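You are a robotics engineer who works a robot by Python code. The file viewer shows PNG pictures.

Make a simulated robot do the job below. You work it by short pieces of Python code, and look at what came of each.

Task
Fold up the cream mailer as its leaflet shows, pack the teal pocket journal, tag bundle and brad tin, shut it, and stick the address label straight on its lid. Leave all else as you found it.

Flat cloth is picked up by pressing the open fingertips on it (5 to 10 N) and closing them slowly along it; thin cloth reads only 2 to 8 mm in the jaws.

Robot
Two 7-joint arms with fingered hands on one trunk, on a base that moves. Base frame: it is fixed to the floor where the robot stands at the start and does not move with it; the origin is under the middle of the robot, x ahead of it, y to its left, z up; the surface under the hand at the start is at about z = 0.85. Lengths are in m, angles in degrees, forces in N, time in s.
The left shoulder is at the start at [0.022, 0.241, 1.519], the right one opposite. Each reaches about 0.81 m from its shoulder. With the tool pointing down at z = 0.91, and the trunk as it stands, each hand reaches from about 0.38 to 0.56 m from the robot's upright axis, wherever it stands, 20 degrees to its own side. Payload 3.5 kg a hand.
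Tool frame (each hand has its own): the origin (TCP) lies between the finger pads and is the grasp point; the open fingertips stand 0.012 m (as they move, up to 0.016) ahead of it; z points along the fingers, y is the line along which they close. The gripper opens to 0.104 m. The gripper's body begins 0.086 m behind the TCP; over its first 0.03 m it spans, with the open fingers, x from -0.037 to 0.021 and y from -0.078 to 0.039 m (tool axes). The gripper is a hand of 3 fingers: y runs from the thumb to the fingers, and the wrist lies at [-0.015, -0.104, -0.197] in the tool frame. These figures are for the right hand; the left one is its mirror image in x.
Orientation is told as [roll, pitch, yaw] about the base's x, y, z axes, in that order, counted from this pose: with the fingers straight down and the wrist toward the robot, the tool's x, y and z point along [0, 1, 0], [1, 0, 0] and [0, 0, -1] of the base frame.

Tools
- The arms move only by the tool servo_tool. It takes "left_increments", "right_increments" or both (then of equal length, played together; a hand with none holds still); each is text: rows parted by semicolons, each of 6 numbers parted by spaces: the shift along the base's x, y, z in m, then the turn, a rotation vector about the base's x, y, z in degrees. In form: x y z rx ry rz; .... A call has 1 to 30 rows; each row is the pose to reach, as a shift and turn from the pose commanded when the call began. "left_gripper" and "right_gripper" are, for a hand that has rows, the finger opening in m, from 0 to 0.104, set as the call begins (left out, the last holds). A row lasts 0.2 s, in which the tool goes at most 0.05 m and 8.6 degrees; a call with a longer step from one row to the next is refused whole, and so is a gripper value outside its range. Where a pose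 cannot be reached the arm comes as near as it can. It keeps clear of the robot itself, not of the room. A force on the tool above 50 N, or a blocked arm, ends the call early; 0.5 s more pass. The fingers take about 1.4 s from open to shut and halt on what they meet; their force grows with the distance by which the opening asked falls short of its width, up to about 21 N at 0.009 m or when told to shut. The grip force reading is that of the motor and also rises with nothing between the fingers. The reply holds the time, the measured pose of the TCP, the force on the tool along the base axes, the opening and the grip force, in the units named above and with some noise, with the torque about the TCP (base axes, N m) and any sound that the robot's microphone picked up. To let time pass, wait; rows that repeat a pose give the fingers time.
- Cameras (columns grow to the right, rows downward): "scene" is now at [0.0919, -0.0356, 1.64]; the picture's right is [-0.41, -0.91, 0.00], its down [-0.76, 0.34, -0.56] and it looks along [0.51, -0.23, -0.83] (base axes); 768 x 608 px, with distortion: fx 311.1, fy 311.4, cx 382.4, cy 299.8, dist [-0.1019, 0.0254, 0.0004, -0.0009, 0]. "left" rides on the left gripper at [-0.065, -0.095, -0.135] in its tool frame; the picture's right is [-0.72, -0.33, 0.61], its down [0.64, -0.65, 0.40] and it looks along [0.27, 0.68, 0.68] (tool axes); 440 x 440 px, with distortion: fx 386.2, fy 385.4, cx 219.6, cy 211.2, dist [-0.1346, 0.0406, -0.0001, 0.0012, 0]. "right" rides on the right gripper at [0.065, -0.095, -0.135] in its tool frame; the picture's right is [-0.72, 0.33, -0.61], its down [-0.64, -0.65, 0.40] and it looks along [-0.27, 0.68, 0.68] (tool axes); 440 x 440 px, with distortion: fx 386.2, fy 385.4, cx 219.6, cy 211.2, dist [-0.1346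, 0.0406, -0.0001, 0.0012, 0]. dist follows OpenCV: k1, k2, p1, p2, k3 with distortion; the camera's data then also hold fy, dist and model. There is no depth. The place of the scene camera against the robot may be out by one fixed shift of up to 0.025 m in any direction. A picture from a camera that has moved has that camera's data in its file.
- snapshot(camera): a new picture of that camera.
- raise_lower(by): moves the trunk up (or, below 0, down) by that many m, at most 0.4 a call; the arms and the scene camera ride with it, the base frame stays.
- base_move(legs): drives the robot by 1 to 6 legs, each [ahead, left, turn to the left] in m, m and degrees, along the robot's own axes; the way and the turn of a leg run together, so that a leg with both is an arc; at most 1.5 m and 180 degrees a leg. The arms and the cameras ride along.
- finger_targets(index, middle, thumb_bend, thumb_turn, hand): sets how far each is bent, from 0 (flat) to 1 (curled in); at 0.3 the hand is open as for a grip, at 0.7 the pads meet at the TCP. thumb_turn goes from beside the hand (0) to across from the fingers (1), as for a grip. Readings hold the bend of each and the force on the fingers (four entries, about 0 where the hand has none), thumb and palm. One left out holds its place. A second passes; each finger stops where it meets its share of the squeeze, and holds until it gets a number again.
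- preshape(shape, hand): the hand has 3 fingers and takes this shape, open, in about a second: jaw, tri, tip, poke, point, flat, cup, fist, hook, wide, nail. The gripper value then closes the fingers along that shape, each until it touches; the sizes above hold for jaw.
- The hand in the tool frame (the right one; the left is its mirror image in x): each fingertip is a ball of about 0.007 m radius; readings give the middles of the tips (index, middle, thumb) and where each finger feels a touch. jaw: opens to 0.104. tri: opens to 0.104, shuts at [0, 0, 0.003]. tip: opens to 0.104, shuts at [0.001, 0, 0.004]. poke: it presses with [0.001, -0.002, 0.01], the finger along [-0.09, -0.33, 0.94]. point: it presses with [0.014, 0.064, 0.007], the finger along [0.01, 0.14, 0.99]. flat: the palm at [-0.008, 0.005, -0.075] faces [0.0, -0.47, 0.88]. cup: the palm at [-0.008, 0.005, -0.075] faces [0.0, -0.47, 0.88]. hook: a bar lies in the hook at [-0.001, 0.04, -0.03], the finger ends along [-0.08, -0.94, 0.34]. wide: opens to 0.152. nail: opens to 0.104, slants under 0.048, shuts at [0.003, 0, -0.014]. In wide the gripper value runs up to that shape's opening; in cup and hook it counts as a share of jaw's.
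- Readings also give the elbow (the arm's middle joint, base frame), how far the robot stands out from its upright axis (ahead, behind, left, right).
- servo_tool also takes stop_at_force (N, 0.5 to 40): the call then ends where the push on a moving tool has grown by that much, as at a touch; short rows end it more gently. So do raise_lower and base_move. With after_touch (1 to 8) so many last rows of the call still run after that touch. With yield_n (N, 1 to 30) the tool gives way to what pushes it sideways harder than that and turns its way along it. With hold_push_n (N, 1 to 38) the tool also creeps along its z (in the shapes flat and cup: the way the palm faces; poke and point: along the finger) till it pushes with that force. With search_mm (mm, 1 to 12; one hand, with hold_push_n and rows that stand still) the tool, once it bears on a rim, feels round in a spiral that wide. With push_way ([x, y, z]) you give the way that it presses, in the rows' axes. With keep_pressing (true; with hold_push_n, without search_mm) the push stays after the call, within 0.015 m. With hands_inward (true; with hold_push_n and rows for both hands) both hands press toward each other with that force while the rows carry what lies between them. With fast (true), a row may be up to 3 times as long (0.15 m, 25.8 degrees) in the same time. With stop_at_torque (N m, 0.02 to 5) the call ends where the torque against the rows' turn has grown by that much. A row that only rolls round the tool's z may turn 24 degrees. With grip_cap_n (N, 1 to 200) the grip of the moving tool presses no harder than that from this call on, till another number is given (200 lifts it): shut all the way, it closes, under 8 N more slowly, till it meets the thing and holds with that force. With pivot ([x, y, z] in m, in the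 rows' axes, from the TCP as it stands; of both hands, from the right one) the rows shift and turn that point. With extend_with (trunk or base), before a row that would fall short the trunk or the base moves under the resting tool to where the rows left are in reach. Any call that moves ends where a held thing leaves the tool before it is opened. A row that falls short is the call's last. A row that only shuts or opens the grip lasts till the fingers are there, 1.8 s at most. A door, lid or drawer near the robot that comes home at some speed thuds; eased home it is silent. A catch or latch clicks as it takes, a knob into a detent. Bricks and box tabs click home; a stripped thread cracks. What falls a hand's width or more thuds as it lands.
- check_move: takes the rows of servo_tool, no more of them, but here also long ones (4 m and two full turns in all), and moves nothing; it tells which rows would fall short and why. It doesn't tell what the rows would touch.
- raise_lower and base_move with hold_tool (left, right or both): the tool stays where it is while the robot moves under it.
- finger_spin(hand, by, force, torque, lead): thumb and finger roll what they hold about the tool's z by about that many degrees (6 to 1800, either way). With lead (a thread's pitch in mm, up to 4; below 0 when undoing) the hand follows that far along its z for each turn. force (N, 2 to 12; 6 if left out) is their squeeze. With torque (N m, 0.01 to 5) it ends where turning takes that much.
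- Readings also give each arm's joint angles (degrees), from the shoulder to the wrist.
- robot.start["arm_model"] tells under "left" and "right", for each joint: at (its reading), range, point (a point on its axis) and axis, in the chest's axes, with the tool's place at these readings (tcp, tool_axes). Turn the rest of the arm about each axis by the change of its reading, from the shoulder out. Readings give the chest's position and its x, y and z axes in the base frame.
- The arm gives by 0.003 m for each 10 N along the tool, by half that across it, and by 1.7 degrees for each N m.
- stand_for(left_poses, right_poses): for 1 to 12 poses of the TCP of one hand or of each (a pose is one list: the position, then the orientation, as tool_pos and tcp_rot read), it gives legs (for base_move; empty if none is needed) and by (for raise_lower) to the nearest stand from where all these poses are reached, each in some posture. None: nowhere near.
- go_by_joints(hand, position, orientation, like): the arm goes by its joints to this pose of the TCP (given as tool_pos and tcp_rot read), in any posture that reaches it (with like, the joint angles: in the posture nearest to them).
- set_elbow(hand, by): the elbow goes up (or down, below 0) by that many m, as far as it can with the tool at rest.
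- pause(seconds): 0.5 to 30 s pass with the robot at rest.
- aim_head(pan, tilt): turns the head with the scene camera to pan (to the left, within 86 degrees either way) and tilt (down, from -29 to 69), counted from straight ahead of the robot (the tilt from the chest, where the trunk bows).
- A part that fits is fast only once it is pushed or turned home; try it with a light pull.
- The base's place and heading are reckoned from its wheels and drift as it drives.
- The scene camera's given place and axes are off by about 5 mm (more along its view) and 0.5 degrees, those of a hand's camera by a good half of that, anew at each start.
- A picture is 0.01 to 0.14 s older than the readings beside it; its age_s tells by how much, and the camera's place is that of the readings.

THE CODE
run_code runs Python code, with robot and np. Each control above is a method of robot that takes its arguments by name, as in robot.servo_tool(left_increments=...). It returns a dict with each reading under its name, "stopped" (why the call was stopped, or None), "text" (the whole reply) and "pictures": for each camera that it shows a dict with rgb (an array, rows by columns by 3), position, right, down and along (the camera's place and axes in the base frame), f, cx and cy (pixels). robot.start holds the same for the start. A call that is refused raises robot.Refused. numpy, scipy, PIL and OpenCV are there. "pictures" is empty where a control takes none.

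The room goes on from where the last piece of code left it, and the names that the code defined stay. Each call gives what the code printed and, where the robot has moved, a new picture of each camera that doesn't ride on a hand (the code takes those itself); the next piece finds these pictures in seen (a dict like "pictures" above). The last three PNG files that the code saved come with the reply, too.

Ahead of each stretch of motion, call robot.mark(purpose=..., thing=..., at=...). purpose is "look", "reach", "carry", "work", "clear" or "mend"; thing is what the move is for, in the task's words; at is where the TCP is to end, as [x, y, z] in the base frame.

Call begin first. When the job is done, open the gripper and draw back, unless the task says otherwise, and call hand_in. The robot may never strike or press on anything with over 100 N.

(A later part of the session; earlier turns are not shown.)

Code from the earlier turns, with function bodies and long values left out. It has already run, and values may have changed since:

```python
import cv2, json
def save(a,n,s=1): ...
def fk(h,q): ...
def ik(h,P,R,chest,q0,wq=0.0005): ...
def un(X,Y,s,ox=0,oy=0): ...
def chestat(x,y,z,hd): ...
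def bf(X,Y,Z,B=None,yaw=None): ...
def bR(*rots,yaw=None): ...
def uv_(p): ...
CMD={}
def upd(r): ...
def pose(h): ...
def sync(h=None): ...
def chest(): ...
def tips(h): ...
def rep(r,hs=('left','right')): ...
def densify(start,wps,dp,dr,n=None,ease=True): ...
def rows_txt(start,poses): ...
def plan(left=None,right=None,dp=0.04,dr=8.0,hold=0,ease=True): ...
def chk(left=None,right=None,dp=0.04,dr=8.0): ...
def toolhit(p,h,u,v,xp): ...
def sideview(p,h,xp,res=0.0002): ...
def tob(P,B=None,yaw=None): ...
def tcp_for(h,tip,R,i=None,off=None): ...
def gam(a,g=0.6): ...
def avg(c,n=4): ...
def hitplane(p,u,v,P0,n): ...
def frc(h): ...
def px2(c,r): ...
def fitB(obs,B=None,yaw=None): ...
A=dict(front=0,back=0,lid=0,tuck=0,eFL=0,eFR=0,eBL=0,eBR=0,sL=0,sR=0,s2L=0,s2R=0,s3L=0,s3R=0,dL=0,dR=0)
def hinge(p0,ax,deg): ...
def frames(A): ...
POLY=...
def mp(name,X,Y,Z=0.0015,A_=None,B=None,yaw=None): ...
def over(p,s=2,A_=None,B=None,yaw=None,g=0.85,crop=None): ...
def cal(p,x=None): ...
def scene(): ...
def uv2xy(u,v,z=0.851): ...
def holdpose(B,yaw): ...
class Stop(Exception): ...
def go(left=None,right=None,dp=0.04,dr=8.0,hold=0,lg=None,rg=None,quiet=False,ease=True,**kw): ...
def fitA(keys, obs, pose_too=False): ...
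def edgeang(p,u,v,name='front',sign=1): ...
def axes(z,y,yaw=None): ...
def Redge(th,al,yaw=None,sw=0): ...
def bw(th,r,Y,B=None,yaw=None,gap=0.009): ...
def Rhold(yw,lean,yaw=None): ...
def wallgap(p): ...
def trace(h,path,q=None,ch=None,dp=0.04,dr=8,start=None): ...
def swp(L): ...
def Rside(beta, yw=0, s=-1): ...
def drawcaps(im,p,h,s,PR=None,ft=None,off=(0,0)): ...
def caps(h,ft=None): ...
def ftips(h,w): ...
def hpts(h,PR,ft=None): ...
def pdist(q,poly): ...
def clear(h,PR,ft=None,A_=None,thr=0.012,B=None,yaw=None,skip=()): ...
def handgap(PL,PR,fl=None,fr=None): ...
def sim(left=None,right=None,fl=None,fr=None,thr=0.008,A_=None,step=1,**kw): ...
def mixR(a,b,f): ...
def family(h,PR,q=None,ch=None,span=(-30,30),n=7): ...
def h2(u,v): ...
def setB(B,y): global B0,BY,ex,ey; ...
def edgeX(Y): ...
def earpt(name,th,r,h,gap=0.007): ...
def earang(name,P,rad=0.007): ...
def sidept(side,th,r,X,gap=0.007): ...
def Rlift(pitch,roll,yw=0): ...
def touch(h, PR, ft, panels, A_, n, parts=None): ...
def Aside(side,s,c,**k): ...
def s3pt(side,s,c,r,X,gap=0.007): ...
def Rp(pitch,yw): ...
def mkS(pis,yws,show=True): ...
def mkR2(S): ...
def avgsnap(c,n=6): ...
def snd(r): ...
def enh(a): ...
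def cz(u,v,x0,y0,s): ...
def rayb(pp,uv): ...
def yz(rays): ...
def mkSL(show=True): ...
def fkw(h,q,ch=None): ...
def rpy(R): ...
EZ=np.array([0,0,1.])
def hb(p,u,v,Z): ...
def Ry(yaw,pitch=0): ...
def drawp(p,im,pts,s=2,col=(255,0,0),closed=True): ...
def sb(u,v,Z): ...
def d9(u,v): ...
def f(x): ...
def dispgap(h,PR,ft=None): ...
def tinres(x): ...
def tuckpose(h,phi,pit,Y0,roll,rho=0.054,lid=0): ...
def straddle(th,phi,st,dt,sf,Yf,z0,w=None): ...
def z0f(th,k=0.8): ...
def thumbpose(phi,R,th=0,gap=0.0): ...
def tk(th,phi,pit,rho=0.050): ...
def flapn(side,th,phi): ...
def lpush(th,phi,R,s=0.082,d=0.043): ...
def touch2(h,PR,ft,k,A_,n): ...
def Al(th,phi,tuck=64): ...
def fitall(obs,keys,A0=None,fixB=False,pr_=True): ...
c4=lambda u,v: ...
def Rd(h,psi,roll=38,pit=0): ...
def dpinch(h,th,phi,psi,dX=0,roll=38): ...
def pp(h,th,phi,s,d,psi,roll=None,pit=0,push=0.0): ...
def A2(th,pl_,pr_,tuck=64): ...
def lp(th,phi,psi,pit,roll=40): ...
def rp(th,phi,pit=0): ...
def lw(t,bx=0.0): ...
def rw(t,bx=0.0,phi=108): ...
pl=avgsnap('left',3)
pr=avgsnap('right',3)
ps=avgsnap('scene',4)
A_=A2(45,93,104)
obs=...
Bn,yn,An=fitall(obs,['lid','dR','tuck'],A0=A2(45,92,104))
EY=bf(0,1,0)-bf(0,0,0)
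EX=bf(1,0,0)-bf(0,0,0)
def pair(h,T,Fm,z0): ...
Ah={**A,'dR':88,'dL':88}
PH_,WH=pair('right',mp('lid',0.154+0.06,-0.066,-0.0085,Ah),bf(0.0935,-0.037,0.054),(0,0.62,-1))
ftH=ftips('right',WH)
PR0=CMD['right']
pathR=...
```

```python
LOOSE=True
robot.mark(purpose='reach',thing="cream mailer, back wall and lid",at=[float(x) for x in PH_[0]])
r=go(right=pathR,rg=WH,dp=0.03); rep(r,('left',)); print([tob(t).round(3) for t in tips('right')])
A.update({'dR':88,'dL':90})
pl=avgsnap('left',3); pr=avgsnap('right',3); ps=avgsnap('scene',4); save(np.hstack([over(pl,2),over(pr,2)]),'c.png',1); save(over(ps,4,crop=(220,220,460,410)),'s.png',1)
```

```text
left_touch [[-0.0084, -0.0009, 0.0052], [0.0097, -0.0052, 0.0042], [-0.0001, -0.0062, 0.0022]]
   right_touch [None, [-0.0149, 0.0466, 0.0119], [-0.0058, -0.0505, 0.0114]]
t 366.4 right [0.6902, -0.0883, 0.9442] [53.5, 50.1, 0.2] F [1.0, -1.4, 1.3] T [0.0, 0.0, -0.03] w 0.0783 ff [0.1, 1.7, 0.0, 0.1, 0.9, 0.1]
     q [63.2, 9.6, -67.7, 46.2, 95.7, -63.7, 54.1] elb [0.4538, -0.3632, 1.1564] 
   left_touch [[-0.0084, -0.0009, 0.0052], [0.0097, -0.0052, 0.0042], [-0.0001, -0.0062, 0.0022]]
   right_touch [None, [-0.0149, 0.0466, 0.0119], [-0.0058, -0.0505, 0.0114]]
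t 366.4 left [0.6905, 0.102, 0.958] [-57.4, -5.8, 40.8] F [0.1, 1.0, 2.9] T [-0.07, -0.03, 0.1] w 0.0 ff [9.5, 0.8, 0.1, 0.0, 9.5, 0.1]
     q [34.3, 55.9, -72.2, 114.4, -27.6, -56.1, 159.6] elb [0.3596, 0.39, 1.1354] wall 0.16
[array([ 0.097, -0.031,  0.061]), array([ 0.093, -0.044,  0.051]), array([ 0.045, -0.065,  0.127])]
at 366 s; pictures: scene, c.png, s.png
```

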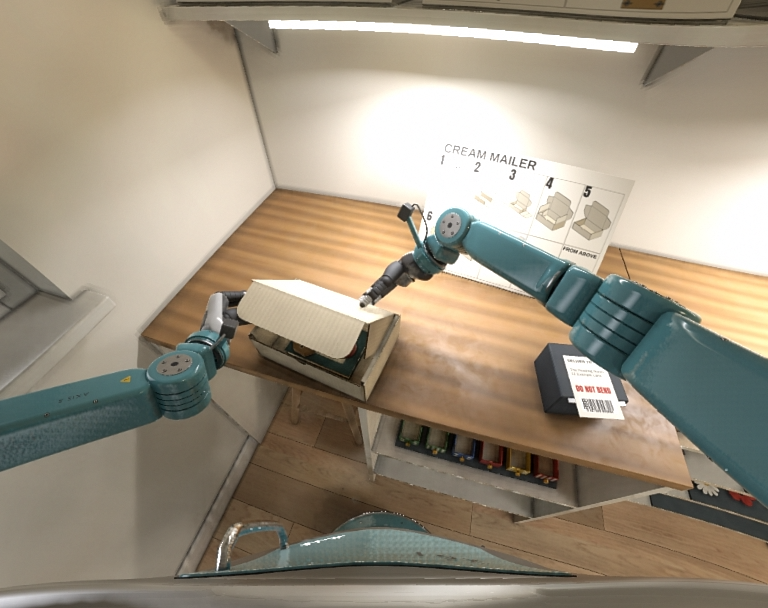

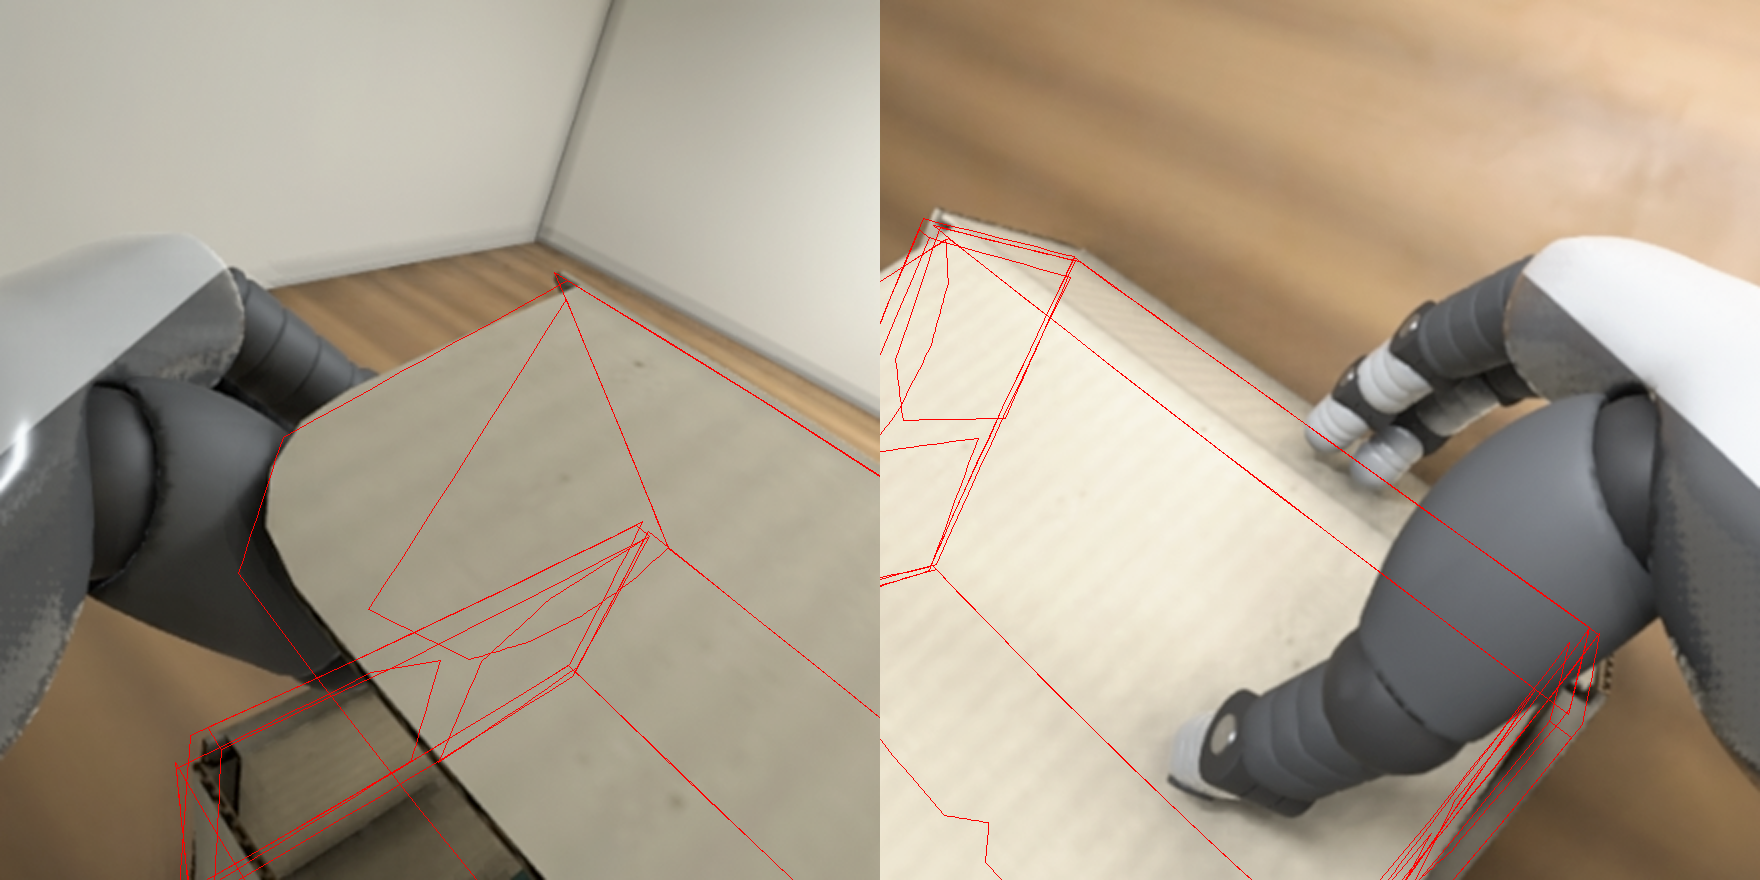

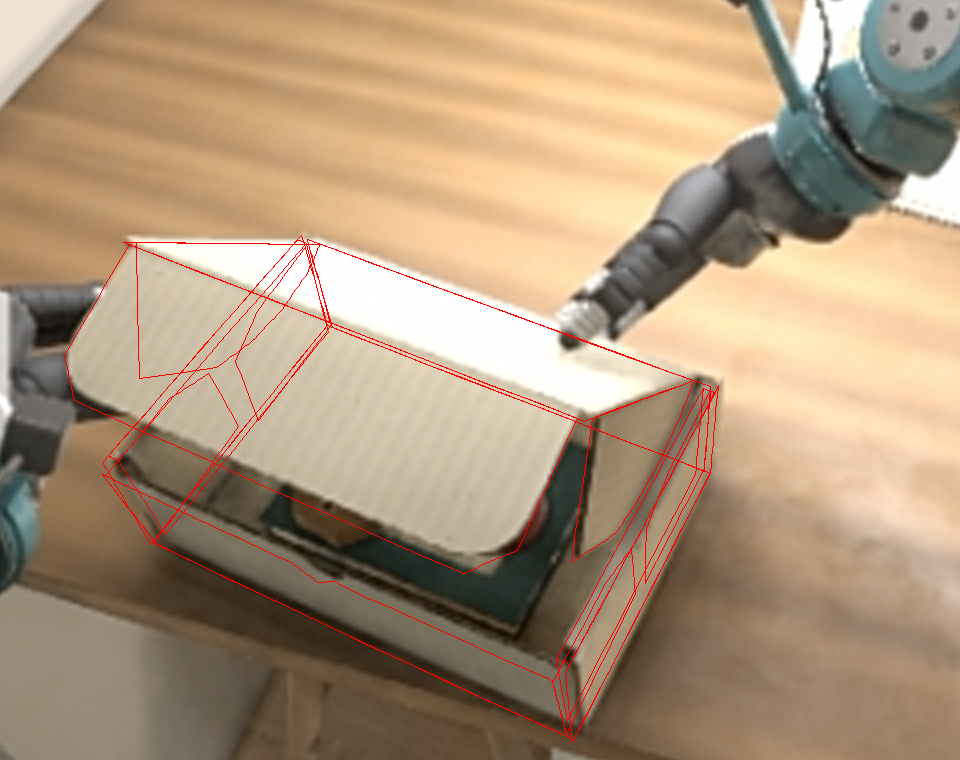

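```python
c5=lambda u,v: cz(u,v,220,220,4)
obs=[(ps,('sL',-0.082,0.1965,0),c5(112,463)),(ps,('sR',-0.082,-0.1965,0),c5(574,660)),(ps,('base',-0.0805,-0.1215,0),c5(580,728)),(ps,('lid',0.309,-0.109,0.0),c5(590,415)),(ps,('lid',0.309,0.109,0),c5(130,236)),(ps,('sR',0.081,-0.1965,0),c5(720,382)),(ps,('front',-0.144,0,0.0015),c5(332,574)),(ps,('tuck',0.377,-0.08,0),c5(445,550)),
 (pl,('lid',0.309,0.109,0.0),h2(561,271)),(pl,('sL',-0.082,0.1965,0),h2(198,738)),(pr,('sL',0.081,0.1965,0),h2(934,209)),(pr,('base',0.0805,0.1215,0),h2(1084,249))]
Bn,yn,An=fitall(obs,['lid','tuck','front'])
setB(Bn,yn); A.update(An); EY=bf(0,1,0)-bf(0,0,0); EX=bf(1,0,0)-bf(0,0,0)
print([tob(t).round(3) for t in tips('right')])
WT=0.055; ftT=ftips('left',WT); YT=-0.018
def A3(th,ph): return {**A,'lid':th,'tuck':ph,'dL':88,'dR':88}
def front(th,ph,rho,gapT=0.0,gapF=0.0,lean=-0.2):
    A_=A3(th,ph); T=mp('tuck',0.309+rho,YT,-0.007-gapT,A_)
    best=min(np.linspace(0.06,0.155,191),key=lambda s: abs(np.linalg.norm(mp('lid',0.154+s,YT,-0.007-gapF,A_)-T)-WT-0.015))
    return pair('left',T,mp('lid',0.154+best,YT,-0.007-gapF,A_),(0,lean,-1))[0],best
SEQ=[(46,64,0.046),(49,80,0.044),(53,95,0.043),(58,103,0.043),(63,103,0.042),(67,102,0.040),(70,100,0.035)]
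for a in SEQ:
    w,s_=front(*a); print(a,round(s_,3),[tob(w[0]+w[1]@np.array(t)).round(3).tolist() for t in ftT[1:]],'tip',tob(mp('tuck',0.377,0,0,A3(*a[:2]))).round(4),clear('left',w,ftT,A3(*a[:2]),0.012),handgap(w,pose('right'),ftT,None))
print('front top inner',tob(mp('front',-0.1545,0.05,0.0025)).round(4))
F0=front(46,64,0.046,0.003,0.003)[0]; PL0=CMD['left']
pathL=[(PL0[0]-EX*0.008+EZ*0.004,PL0[1]),(PL0[0]-EX*0.045+EY*0.012+EZ*0.008,PL0[1]),(PL0[0]-EX*0.06+EY*0.06+EZ*0.03,mixR(PL0[1],F0[1],0.2)),(bf(-0.075,0.15,0.21),mixR(PL0[1],F0[1],0.6)),(bf(-0.05,0.06,0.228),mixR(PL0[1],F0[1],0.95)),(F0[0]+EZ*0.028,F0[1]),F0]
trace('left',pathL+[front(*a)[0] for a in SEQ[2::2]]); sim(left=pathL,fl=ftips('left',0.05),thr=0.01,dp=0.03)
```

```text
fit [ 6.55700e-01 -8.70000e-03 -2.93298e+01  4.69593e+01  5.95376e+01
  8.73162e+01] shift [ 0.0037 -0.0007  0.    ] res [-1.6 -1.1  0.9  1.1  0.5  1.   0.7 -0.7 -0.3  0.9  1.  -0.7 -0.9 -0.6
 -0.9  0.8  1.8  1.2  0.6 -1.9 -3.3  0.4 -1.8  1.2]
[array([ 0.093, -0.032,  0.061]), array([ 0.089, -0.045,  0.051]), array([ 0.041, -0.065,  0.127])]
(46, 64, 0.046) 0.13 [[-0.007, -0.007, 0.168], [-0.077, -0.018, 0.175]] tip [-0.0954 -0.      0.1608] {'lid': ('f1', -3), 'tuck': ('t2', -1)} ('f0', 't2', 62)
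(49, 80, 0.044) 0.122 [[-0.006, -0.007, 0.159], [-0.076, -0.018, 0.156]] tip [-0.0903 -0.      0.1351] {'lid': ('f1', -2), 'tuck': ('t2', -1)} ('f0', 't2', 56)
(53, 95, 0.043) 0.113 [[-0.004, -0.007, 0.147], [-0.073, -0.018, 0.136]] tip [-0.0806 -0.      0.1114] {'lid': ('f1', -2), 'tuck': ('t2', -1)} ('f0', 't2', 50)
(58, 103, 0.043) 0.107 [[-0.005, -0.007, 0.136], [-0.073, -0.018, 0.119]] tip [-0.0745 -0.      0.0933] {'lid': ('f1', -2), 'tuck': ('t2', -1)} ('f0', 't2', 48)
(63, 103, 0.042) 0.106 [[-0.009, -0.007, 0.128], [-0.076, -0.018, 0.107]] tip [-0.0755  0.      0.0798] {'lid': ('f1', -3), 'tuck': ('t2', -1)} ('f0', 't2', 50)
(67, 102, 0.04) 0.106 [[-0.012, -0.007, 0.121], [-0.078, -0.018, 0.098]] tip [-0.0766 -0.      0.0691] {'lid': ('f1', -3), 'tuck': ('t2', -1)} ('f0', 't2', 53)
(70, 100, 0.035) 0.103 [[-0.012, -0.007, 0.115], [-0.08, -0.018, 0.095]] tip [-0.0784 -0.      0.0613] {'front': ('t2', 11), 'lid': ('f1', -3), 'tuck': ('t2', -1)} ('f0', 't2', 53)
front top inner [-0.083   0.05    0.0755]
0 [ 33.  57. -72. 116. -29. -57. 160.] err 0.000 0 elb [0.36 0.39 1.14] wr [0.48 0.16 1.04] wall 0.158 0.271
1 [ 30.  64. -73. 121. -33. -56. 165.] err 0.000 0 elb [0.33 0.42 1.16] wr [0.46 0.19 1.04] wall 0.144 0.254
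2 [ 37.  77. -73. 119. -24. -34. 155.] err 0.000 0 elb [0.32 0.45 1.22] wr [0.49 0.27 1.09] wall 0.121 0.184
3 [ 70.  81. -83. 122.  52. -29.  69.] err 0.000 0 elb [0.33 0.45 1.27] wr [0.54 0.27 1.21] wall 0.113 0.204
4 [ 83.  63. -83. 121.  68. -53.  46.] err 0.000 0 elb [0.42 0.4  1.27] wr [0.57 0.17 1.27] wall 0.124 0.288
5 [ 82.  51. -85. 124.  58. -60.  59.] err 0.000 0 elb [0.46 0.36 1.25] wr [0.55 0.09 1.25] wall 0.149 0.367
6 [ 78.  51. -87. 123.  53. -57.  59.] err 0.000 0 elb [0.46 0.36 1.24] wr [0.55 0.09 1.22] wall 0.151 0.367
7 [ 66.  54. -86. 126.  28. -47.  67.] err 0.000 0 elb [0.43 0.37 1.2 ] wr [0.52 0.11 1.16] wall 0.147 0.339
8 [ 53.  56. -83. 125.   6. -40.  75.] err 0.000 0 elb [0.4  0.38 1.17] wr [0.49 0.13 1.12] wall 0.148 0.315
9 [ 51.  56. -83. 124.   5. -39.  76.] err 0.000 0 elb [0.4  0.38 1.17] wr [0.49 0.13 1.11] wall 0.150 0.312
0 L[-0.028  0.112  0.105] {}  
1 L[-0.039  0.114  0.108] {}  
2 L[-0.057  0.12   0.11 ] {}  
3 L[-0.073  0.135  0.116] {}  
4 L[-0.08   0.158  0.127] {}  
5 L[-0.084  0.17   0.14 ] {}  
6 L[-0.081  0.165  0.159] {}  
7 L[-0.079  0.159  0.177] {}  
8 L[-0.077  0.154  0.196] {}  
9 L[-0.073  0.144  0.211] {}  
10 L[-0.066  0.119  0.216] {}  
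11 L[-0.06   0.095  0.221] {}  
12 L[-0.053  0.07   0.226] {}  
13 L[-0.048  0.043  0.224] {}  
14 L[-0.046  0.015  0.217] {}  
15 L[-0.043 -0.011  0.21 ] {}  
16 L[-0.043 -0.017  0.196] {}  
17 L[-0.043 -0.017  0.184] {'lid': ('f1', 4), 'tuck': ('t2', 4)}  
18 L[-0.043 -0.017  0.181] {'lid': ('f1', 1), 'tuck': ('t2', 0)}
at 366 s; pictures: none, as the robot has not moved
```

```python
print(WT,YT,LOOSE)
ps=avgsnap('scene',3); pl=avgsnap('left',2); pr=avgsnap('right',2)
save(over(ps,3,crop=(180,150,560,460)),'a.png') if False else None
```

```text
0.055 -0.018 True
at 366 s; pictures: none, as the robot has not moved
```

```python
save(over(ps,3,crop=(180,150,560,460)),'a.png')
save(np.hstack([over(pl,2),over(pr,2)]),'b.png')
save(gam(ps['rgb'],0.85),'c.png',2)
```

```text
at 366 s; pictures: a.png, b.png, c.png
```

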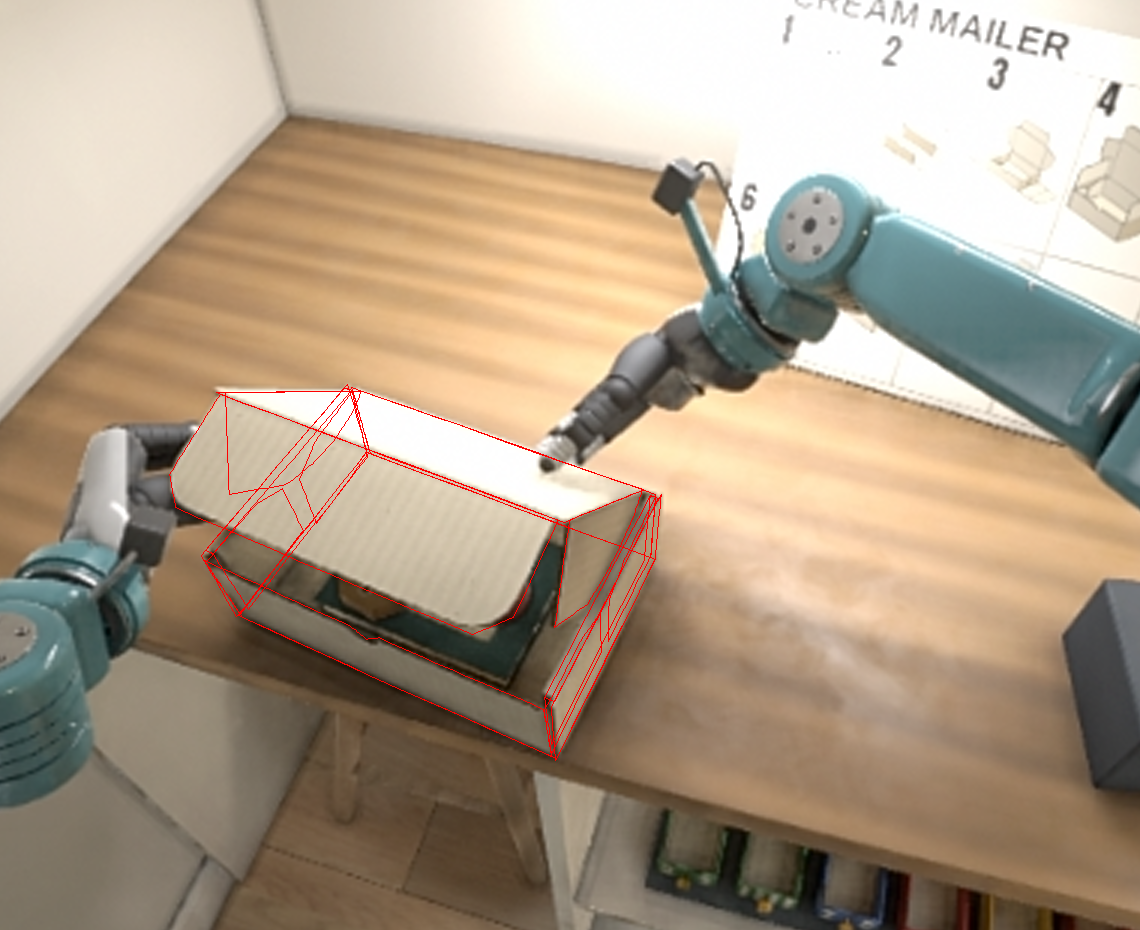

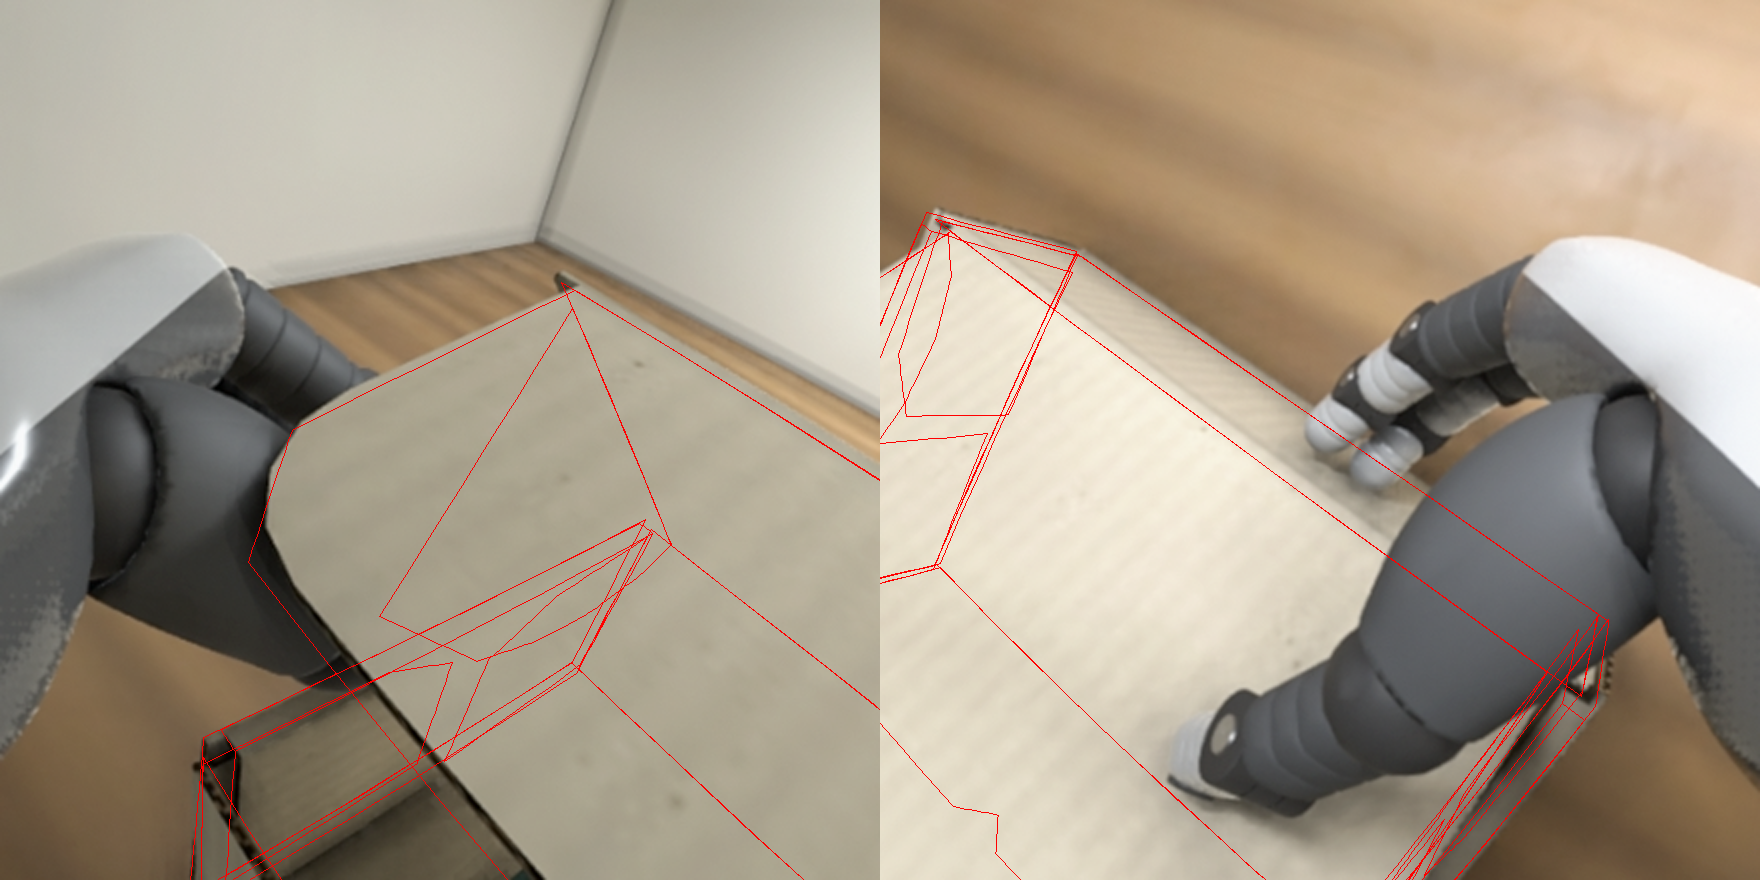

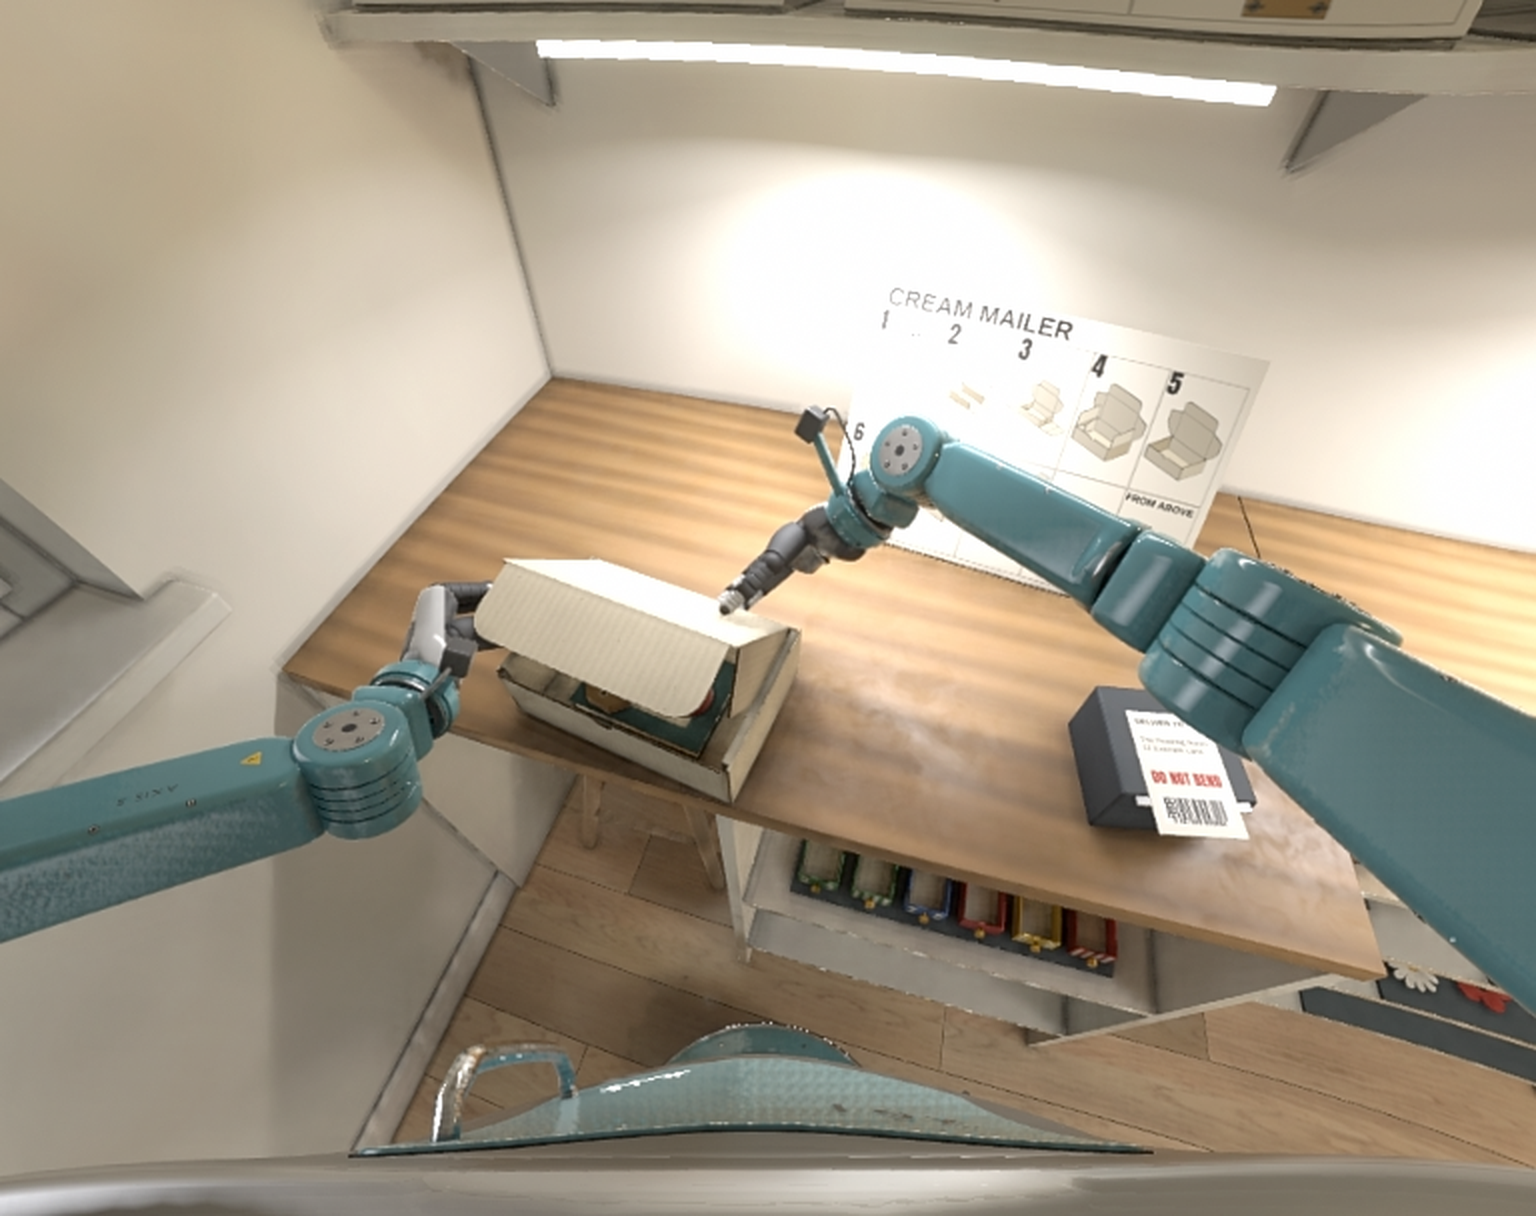

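```python
sim(left=pathL,fl=ftips('left',WT),dp=0.03,thr=0.006)
```

```text
0 L[-0.028  0.112  0.105] {}  
1 L[-0.039  0.114  0.108] {}  
2 L[-0.057  0.12   0.11 ] {}  
3 L[-0.073  0.135  0.116] {}  
4 L[-0.08   0.158  0.127] {}  
5 L[-0.084  0.17   0.14 ] {}  
6 L[-0.081  0.165  0.159] {}  
7 L[-0.079  0.159  0.177] {}  
8 L[-0.077  0.154  0.196] {}  
9 L[-0.073  0.144  0.211] {}  
10 L[-0.066  0.119  0.216] {}  
11 L[-0.06   0.095  0.221] {}  
12 L[-0.053  0.07   0.226] {}  
13 L[-0.048  0.043  0.224] {}  
14 L[-0.046  0.015  0.217] {}  
15 L[-0.043 -0.011  0.21 ] {}  
16 L[-0.043 -0.017  0.196] {}  
17 L[-0.043 -0.017  0.184] {'lid': ('f1', 6), 'tuck': ('t2', 5)}  
18 L[-0.043 -0.017  0.181] {'lid': ('f1', 3), 'tuck': ('t2', 1)}
at 366 s; pictures: none, as the robot has not moved
```

```python
Fa=(F0[0]+np.array([0,0,0.012]),F0[1])
robot.mark(purpose='reach',thing="cream mailer's tuck flap and lid",at=list(Fa[0]))
r=go(left=pathL[:-1]+[Fa],lg=WT,dp=0.03)
rep(r,('right',))
ps=avgsnap('scene',3); pl=avgsnap('left',2); pr=avgsnap('right',2)
save(over(ps,3,crop=(180,150,560,460)),'a.png')
save(np.hstack([over(pl,2),over(pr,2)]),'b.png')
```

```text
right_touch [None, None, [-0.007, -0.0491, 0.0099]]
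t 370.5 left [0.6115, -0.0002, 1.0444] [-11.2, 1.0, -29.1] F [-0.5, -0.4, -0.7] T [-0.02, -0.02, 0.04] w 0.0543 ff [0.0, 0.0, 0.1, 0.1, 0.0, 0.0]
     q [82.0, 50.9, -88.5, 123.1, 56.1, -57.4, 59.6] elb [0.463, 0.3611, 1.2502] wall 0.15
   right_touch [None, None, [-0.007, -0.0491, 0.0099]]
t 370.5 right [0.6899, -0.0879, 0.9442] [53.7, 50.5, 0.5] F [0.9, -0.8, 1.6] T [0.01, 0.07, 0.03] w 0.0725 ff [0.0, 0.0, 0.0, 0.1, 2.1, 0.0]
     q [63.3, 9.6, -67.7, 46.3, 95.9, -63.9, 54.3] elb [0.4547, -0.3631, 1.1498]
at 370 s; pictures: scene, a.png, b.png
```

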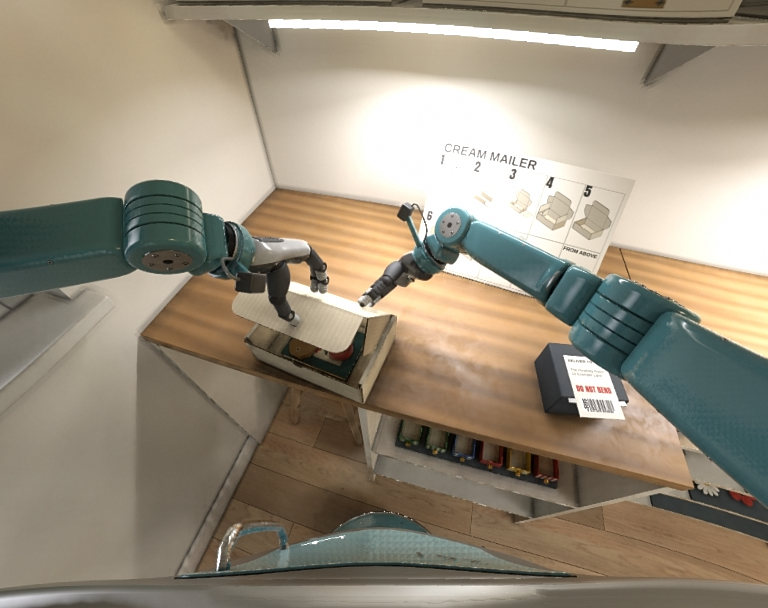

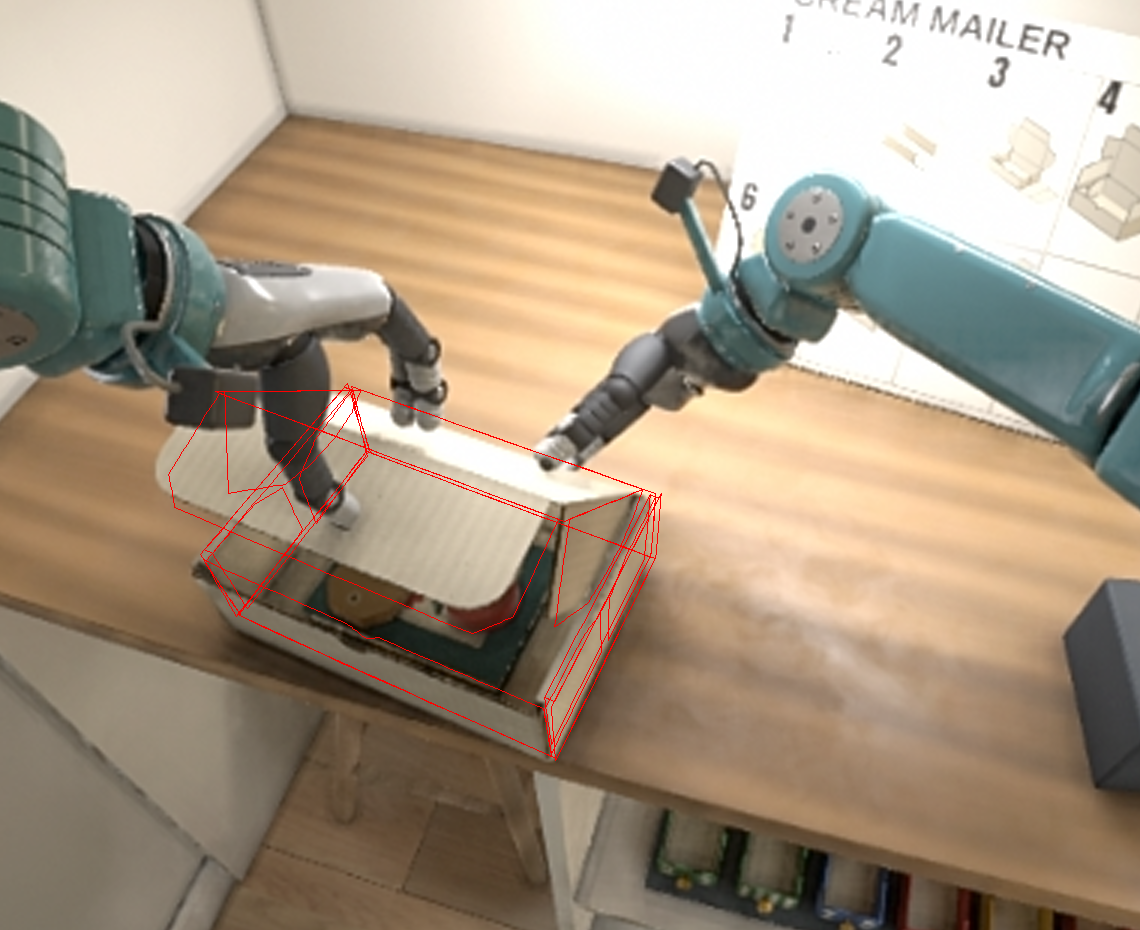

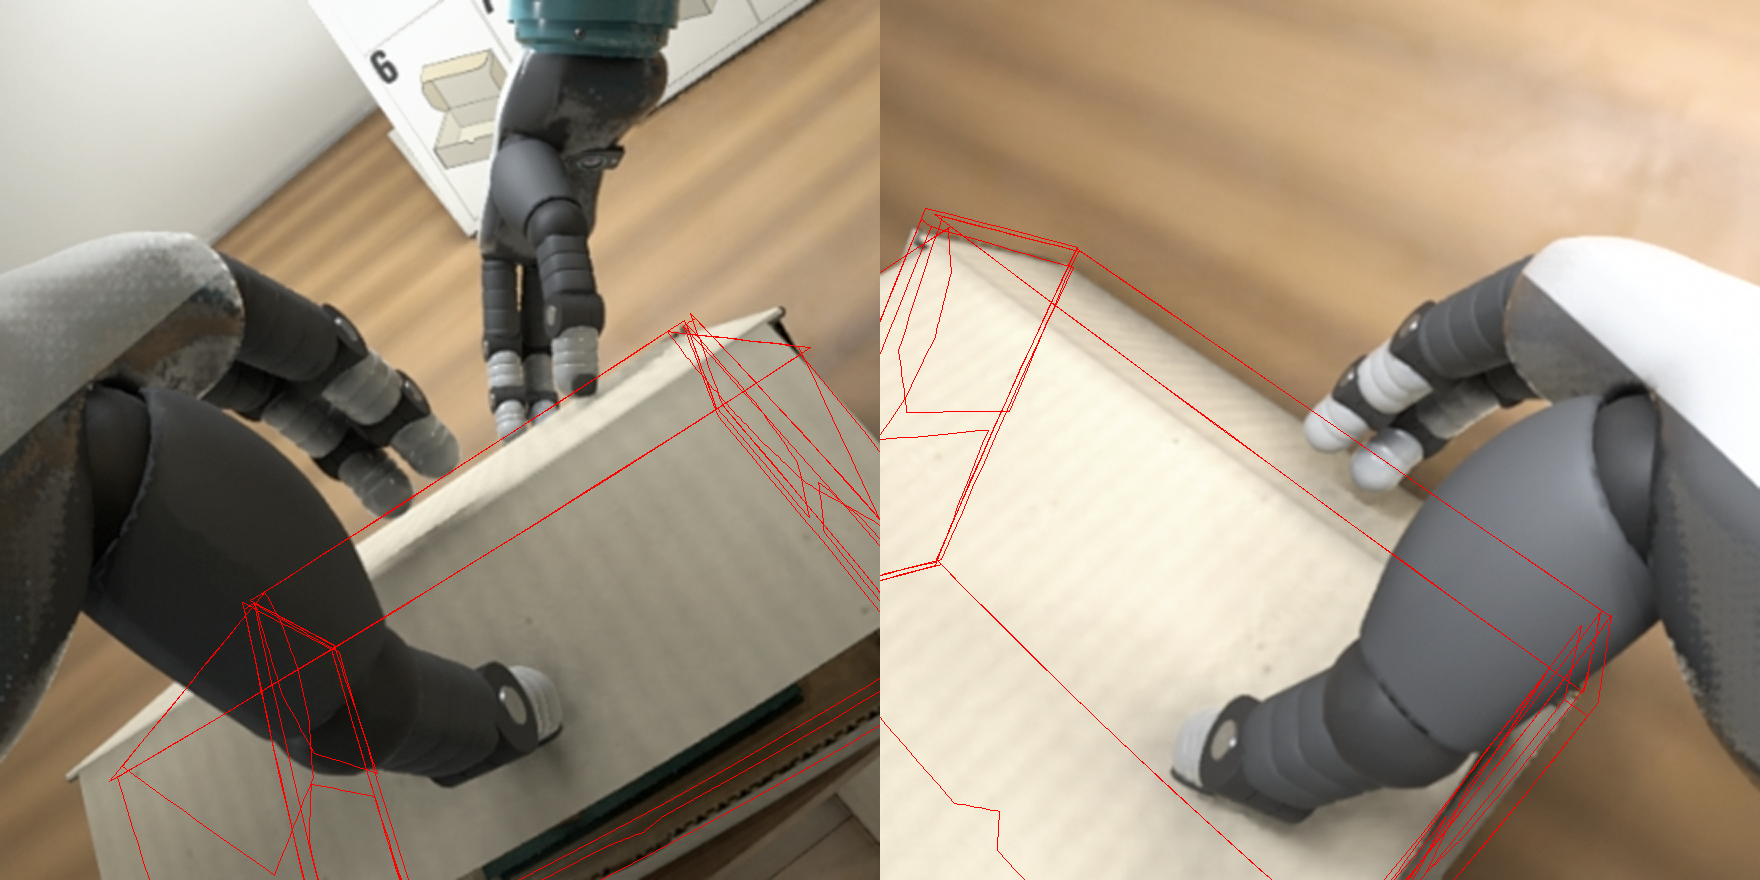

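```python
save(gam(ps['rgb'][220:420,220:420],0.85),'a.png',4) if False else None
im=cv2.resize(gam(ps['rgb'][220:420,220:420],0.85),None,fx=6,fy=6,interpolation=cv2.INTER_CUBIC); save(im,'a.png')
save(np.hstack([cv2.resize(gam(pl['rgb'],0.7),None,fx=2,fy=2,interpolation=cv2.INTER_CUBIC),cv2.resize(gam(pr['rgb'],1.3),None,fx=2,fy=2,interpolation=cv2.INTER_CUBIC)]),'b.png')
print(POLY)
```

```text
{'base': [(-0.0805, -0.1215), (-0.0805, 0.1215), (0.0805, 0.1215), (0.0805, -0.1215)], 'front': [(-0.0805, -0.118), (-0.1545, -0.118), (-0.1545, -0.011), (-0.144, 0), (-0.1545, 0.011), (-0.1545, 0.118), (-0.0805, 0.118)], 'back': [(0.0805, -0.118), (0.154, -0.118), (0.154, 0.118), (0.0805, 0.118)], 'lid': [(0.154, -0.109), (0.309, -0.109), (0.309, 0.109), (0.154, 0.109)], 'tuck': [(0.309, -0.106), (0.362, -0.106), (0.377, -0.091), (0.377, 0.091), (0.362, 0.106), (0.309, 0.106)], 'eFL': [(-0.084, 0.118), (-0.152, 0.118), (-0.149, 0.168), (-0.136, 0.193), (-0.084, 0.193)], 'eBL': [(0.083, 0.118), (0.151, 0.118), (0.148, 0.168), (0.135, 0.193), (0.083, 0.193)], 'sL': [(-0.082, 0.1215), (-0.082, 0.1965), (0.081, 0.1965), (0.081, 0.1215)], 's2L': [(-0.078, 0.1965), (-0.078, 0.2025), (0.077, 0.2025), (0.077, 0.1965)], 's3L': [(-0.078, 0.2025), (-0.075, 0.2735), (0.074, 0.2735), (0.077, 0.2025)], 'dL': [(0.155, 0.109), (0.16, 0.125), (0.175, 0.145), (0.195, 0.161), (0.22, 0.1735), (0.277, 0.1735), (0.301, 0.109)], 'eFR': [(-0.084, -0.118), (-0.152, -0.118), (-0.149, -0.168), (-0.136, -0.193), (-0.084, -0.193)], 'eBR': [(0.083, -0.118), (0.151, -0.118), (0.148, -0.168), (0.135, -0.193), (0.083, -0.193)], 'sR': [(-0.082, -0.1215), (-0.082, -0.1965), (0.081, -0.1965), (0.081, -0.1215)], 's2R': [(-0.078, -0.1965), (-0.078, -0.2025), (0.077, -0.2025), (0.077, -0.1965)], 's3R': [(-0.078, -0.2025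), (-0.075, -0.2735), (0.074, -0.2735), (0.077, -0.2025)], 'dR': [(0.155, -0.109), (0.16, -0.125), (0.175, -0.145), (0.195, -0.161), (0.22, -0.1735), (0.277, -0.1735), (0.301, -0.109)]}
at 370 s; pictures: a.png, b.png
```

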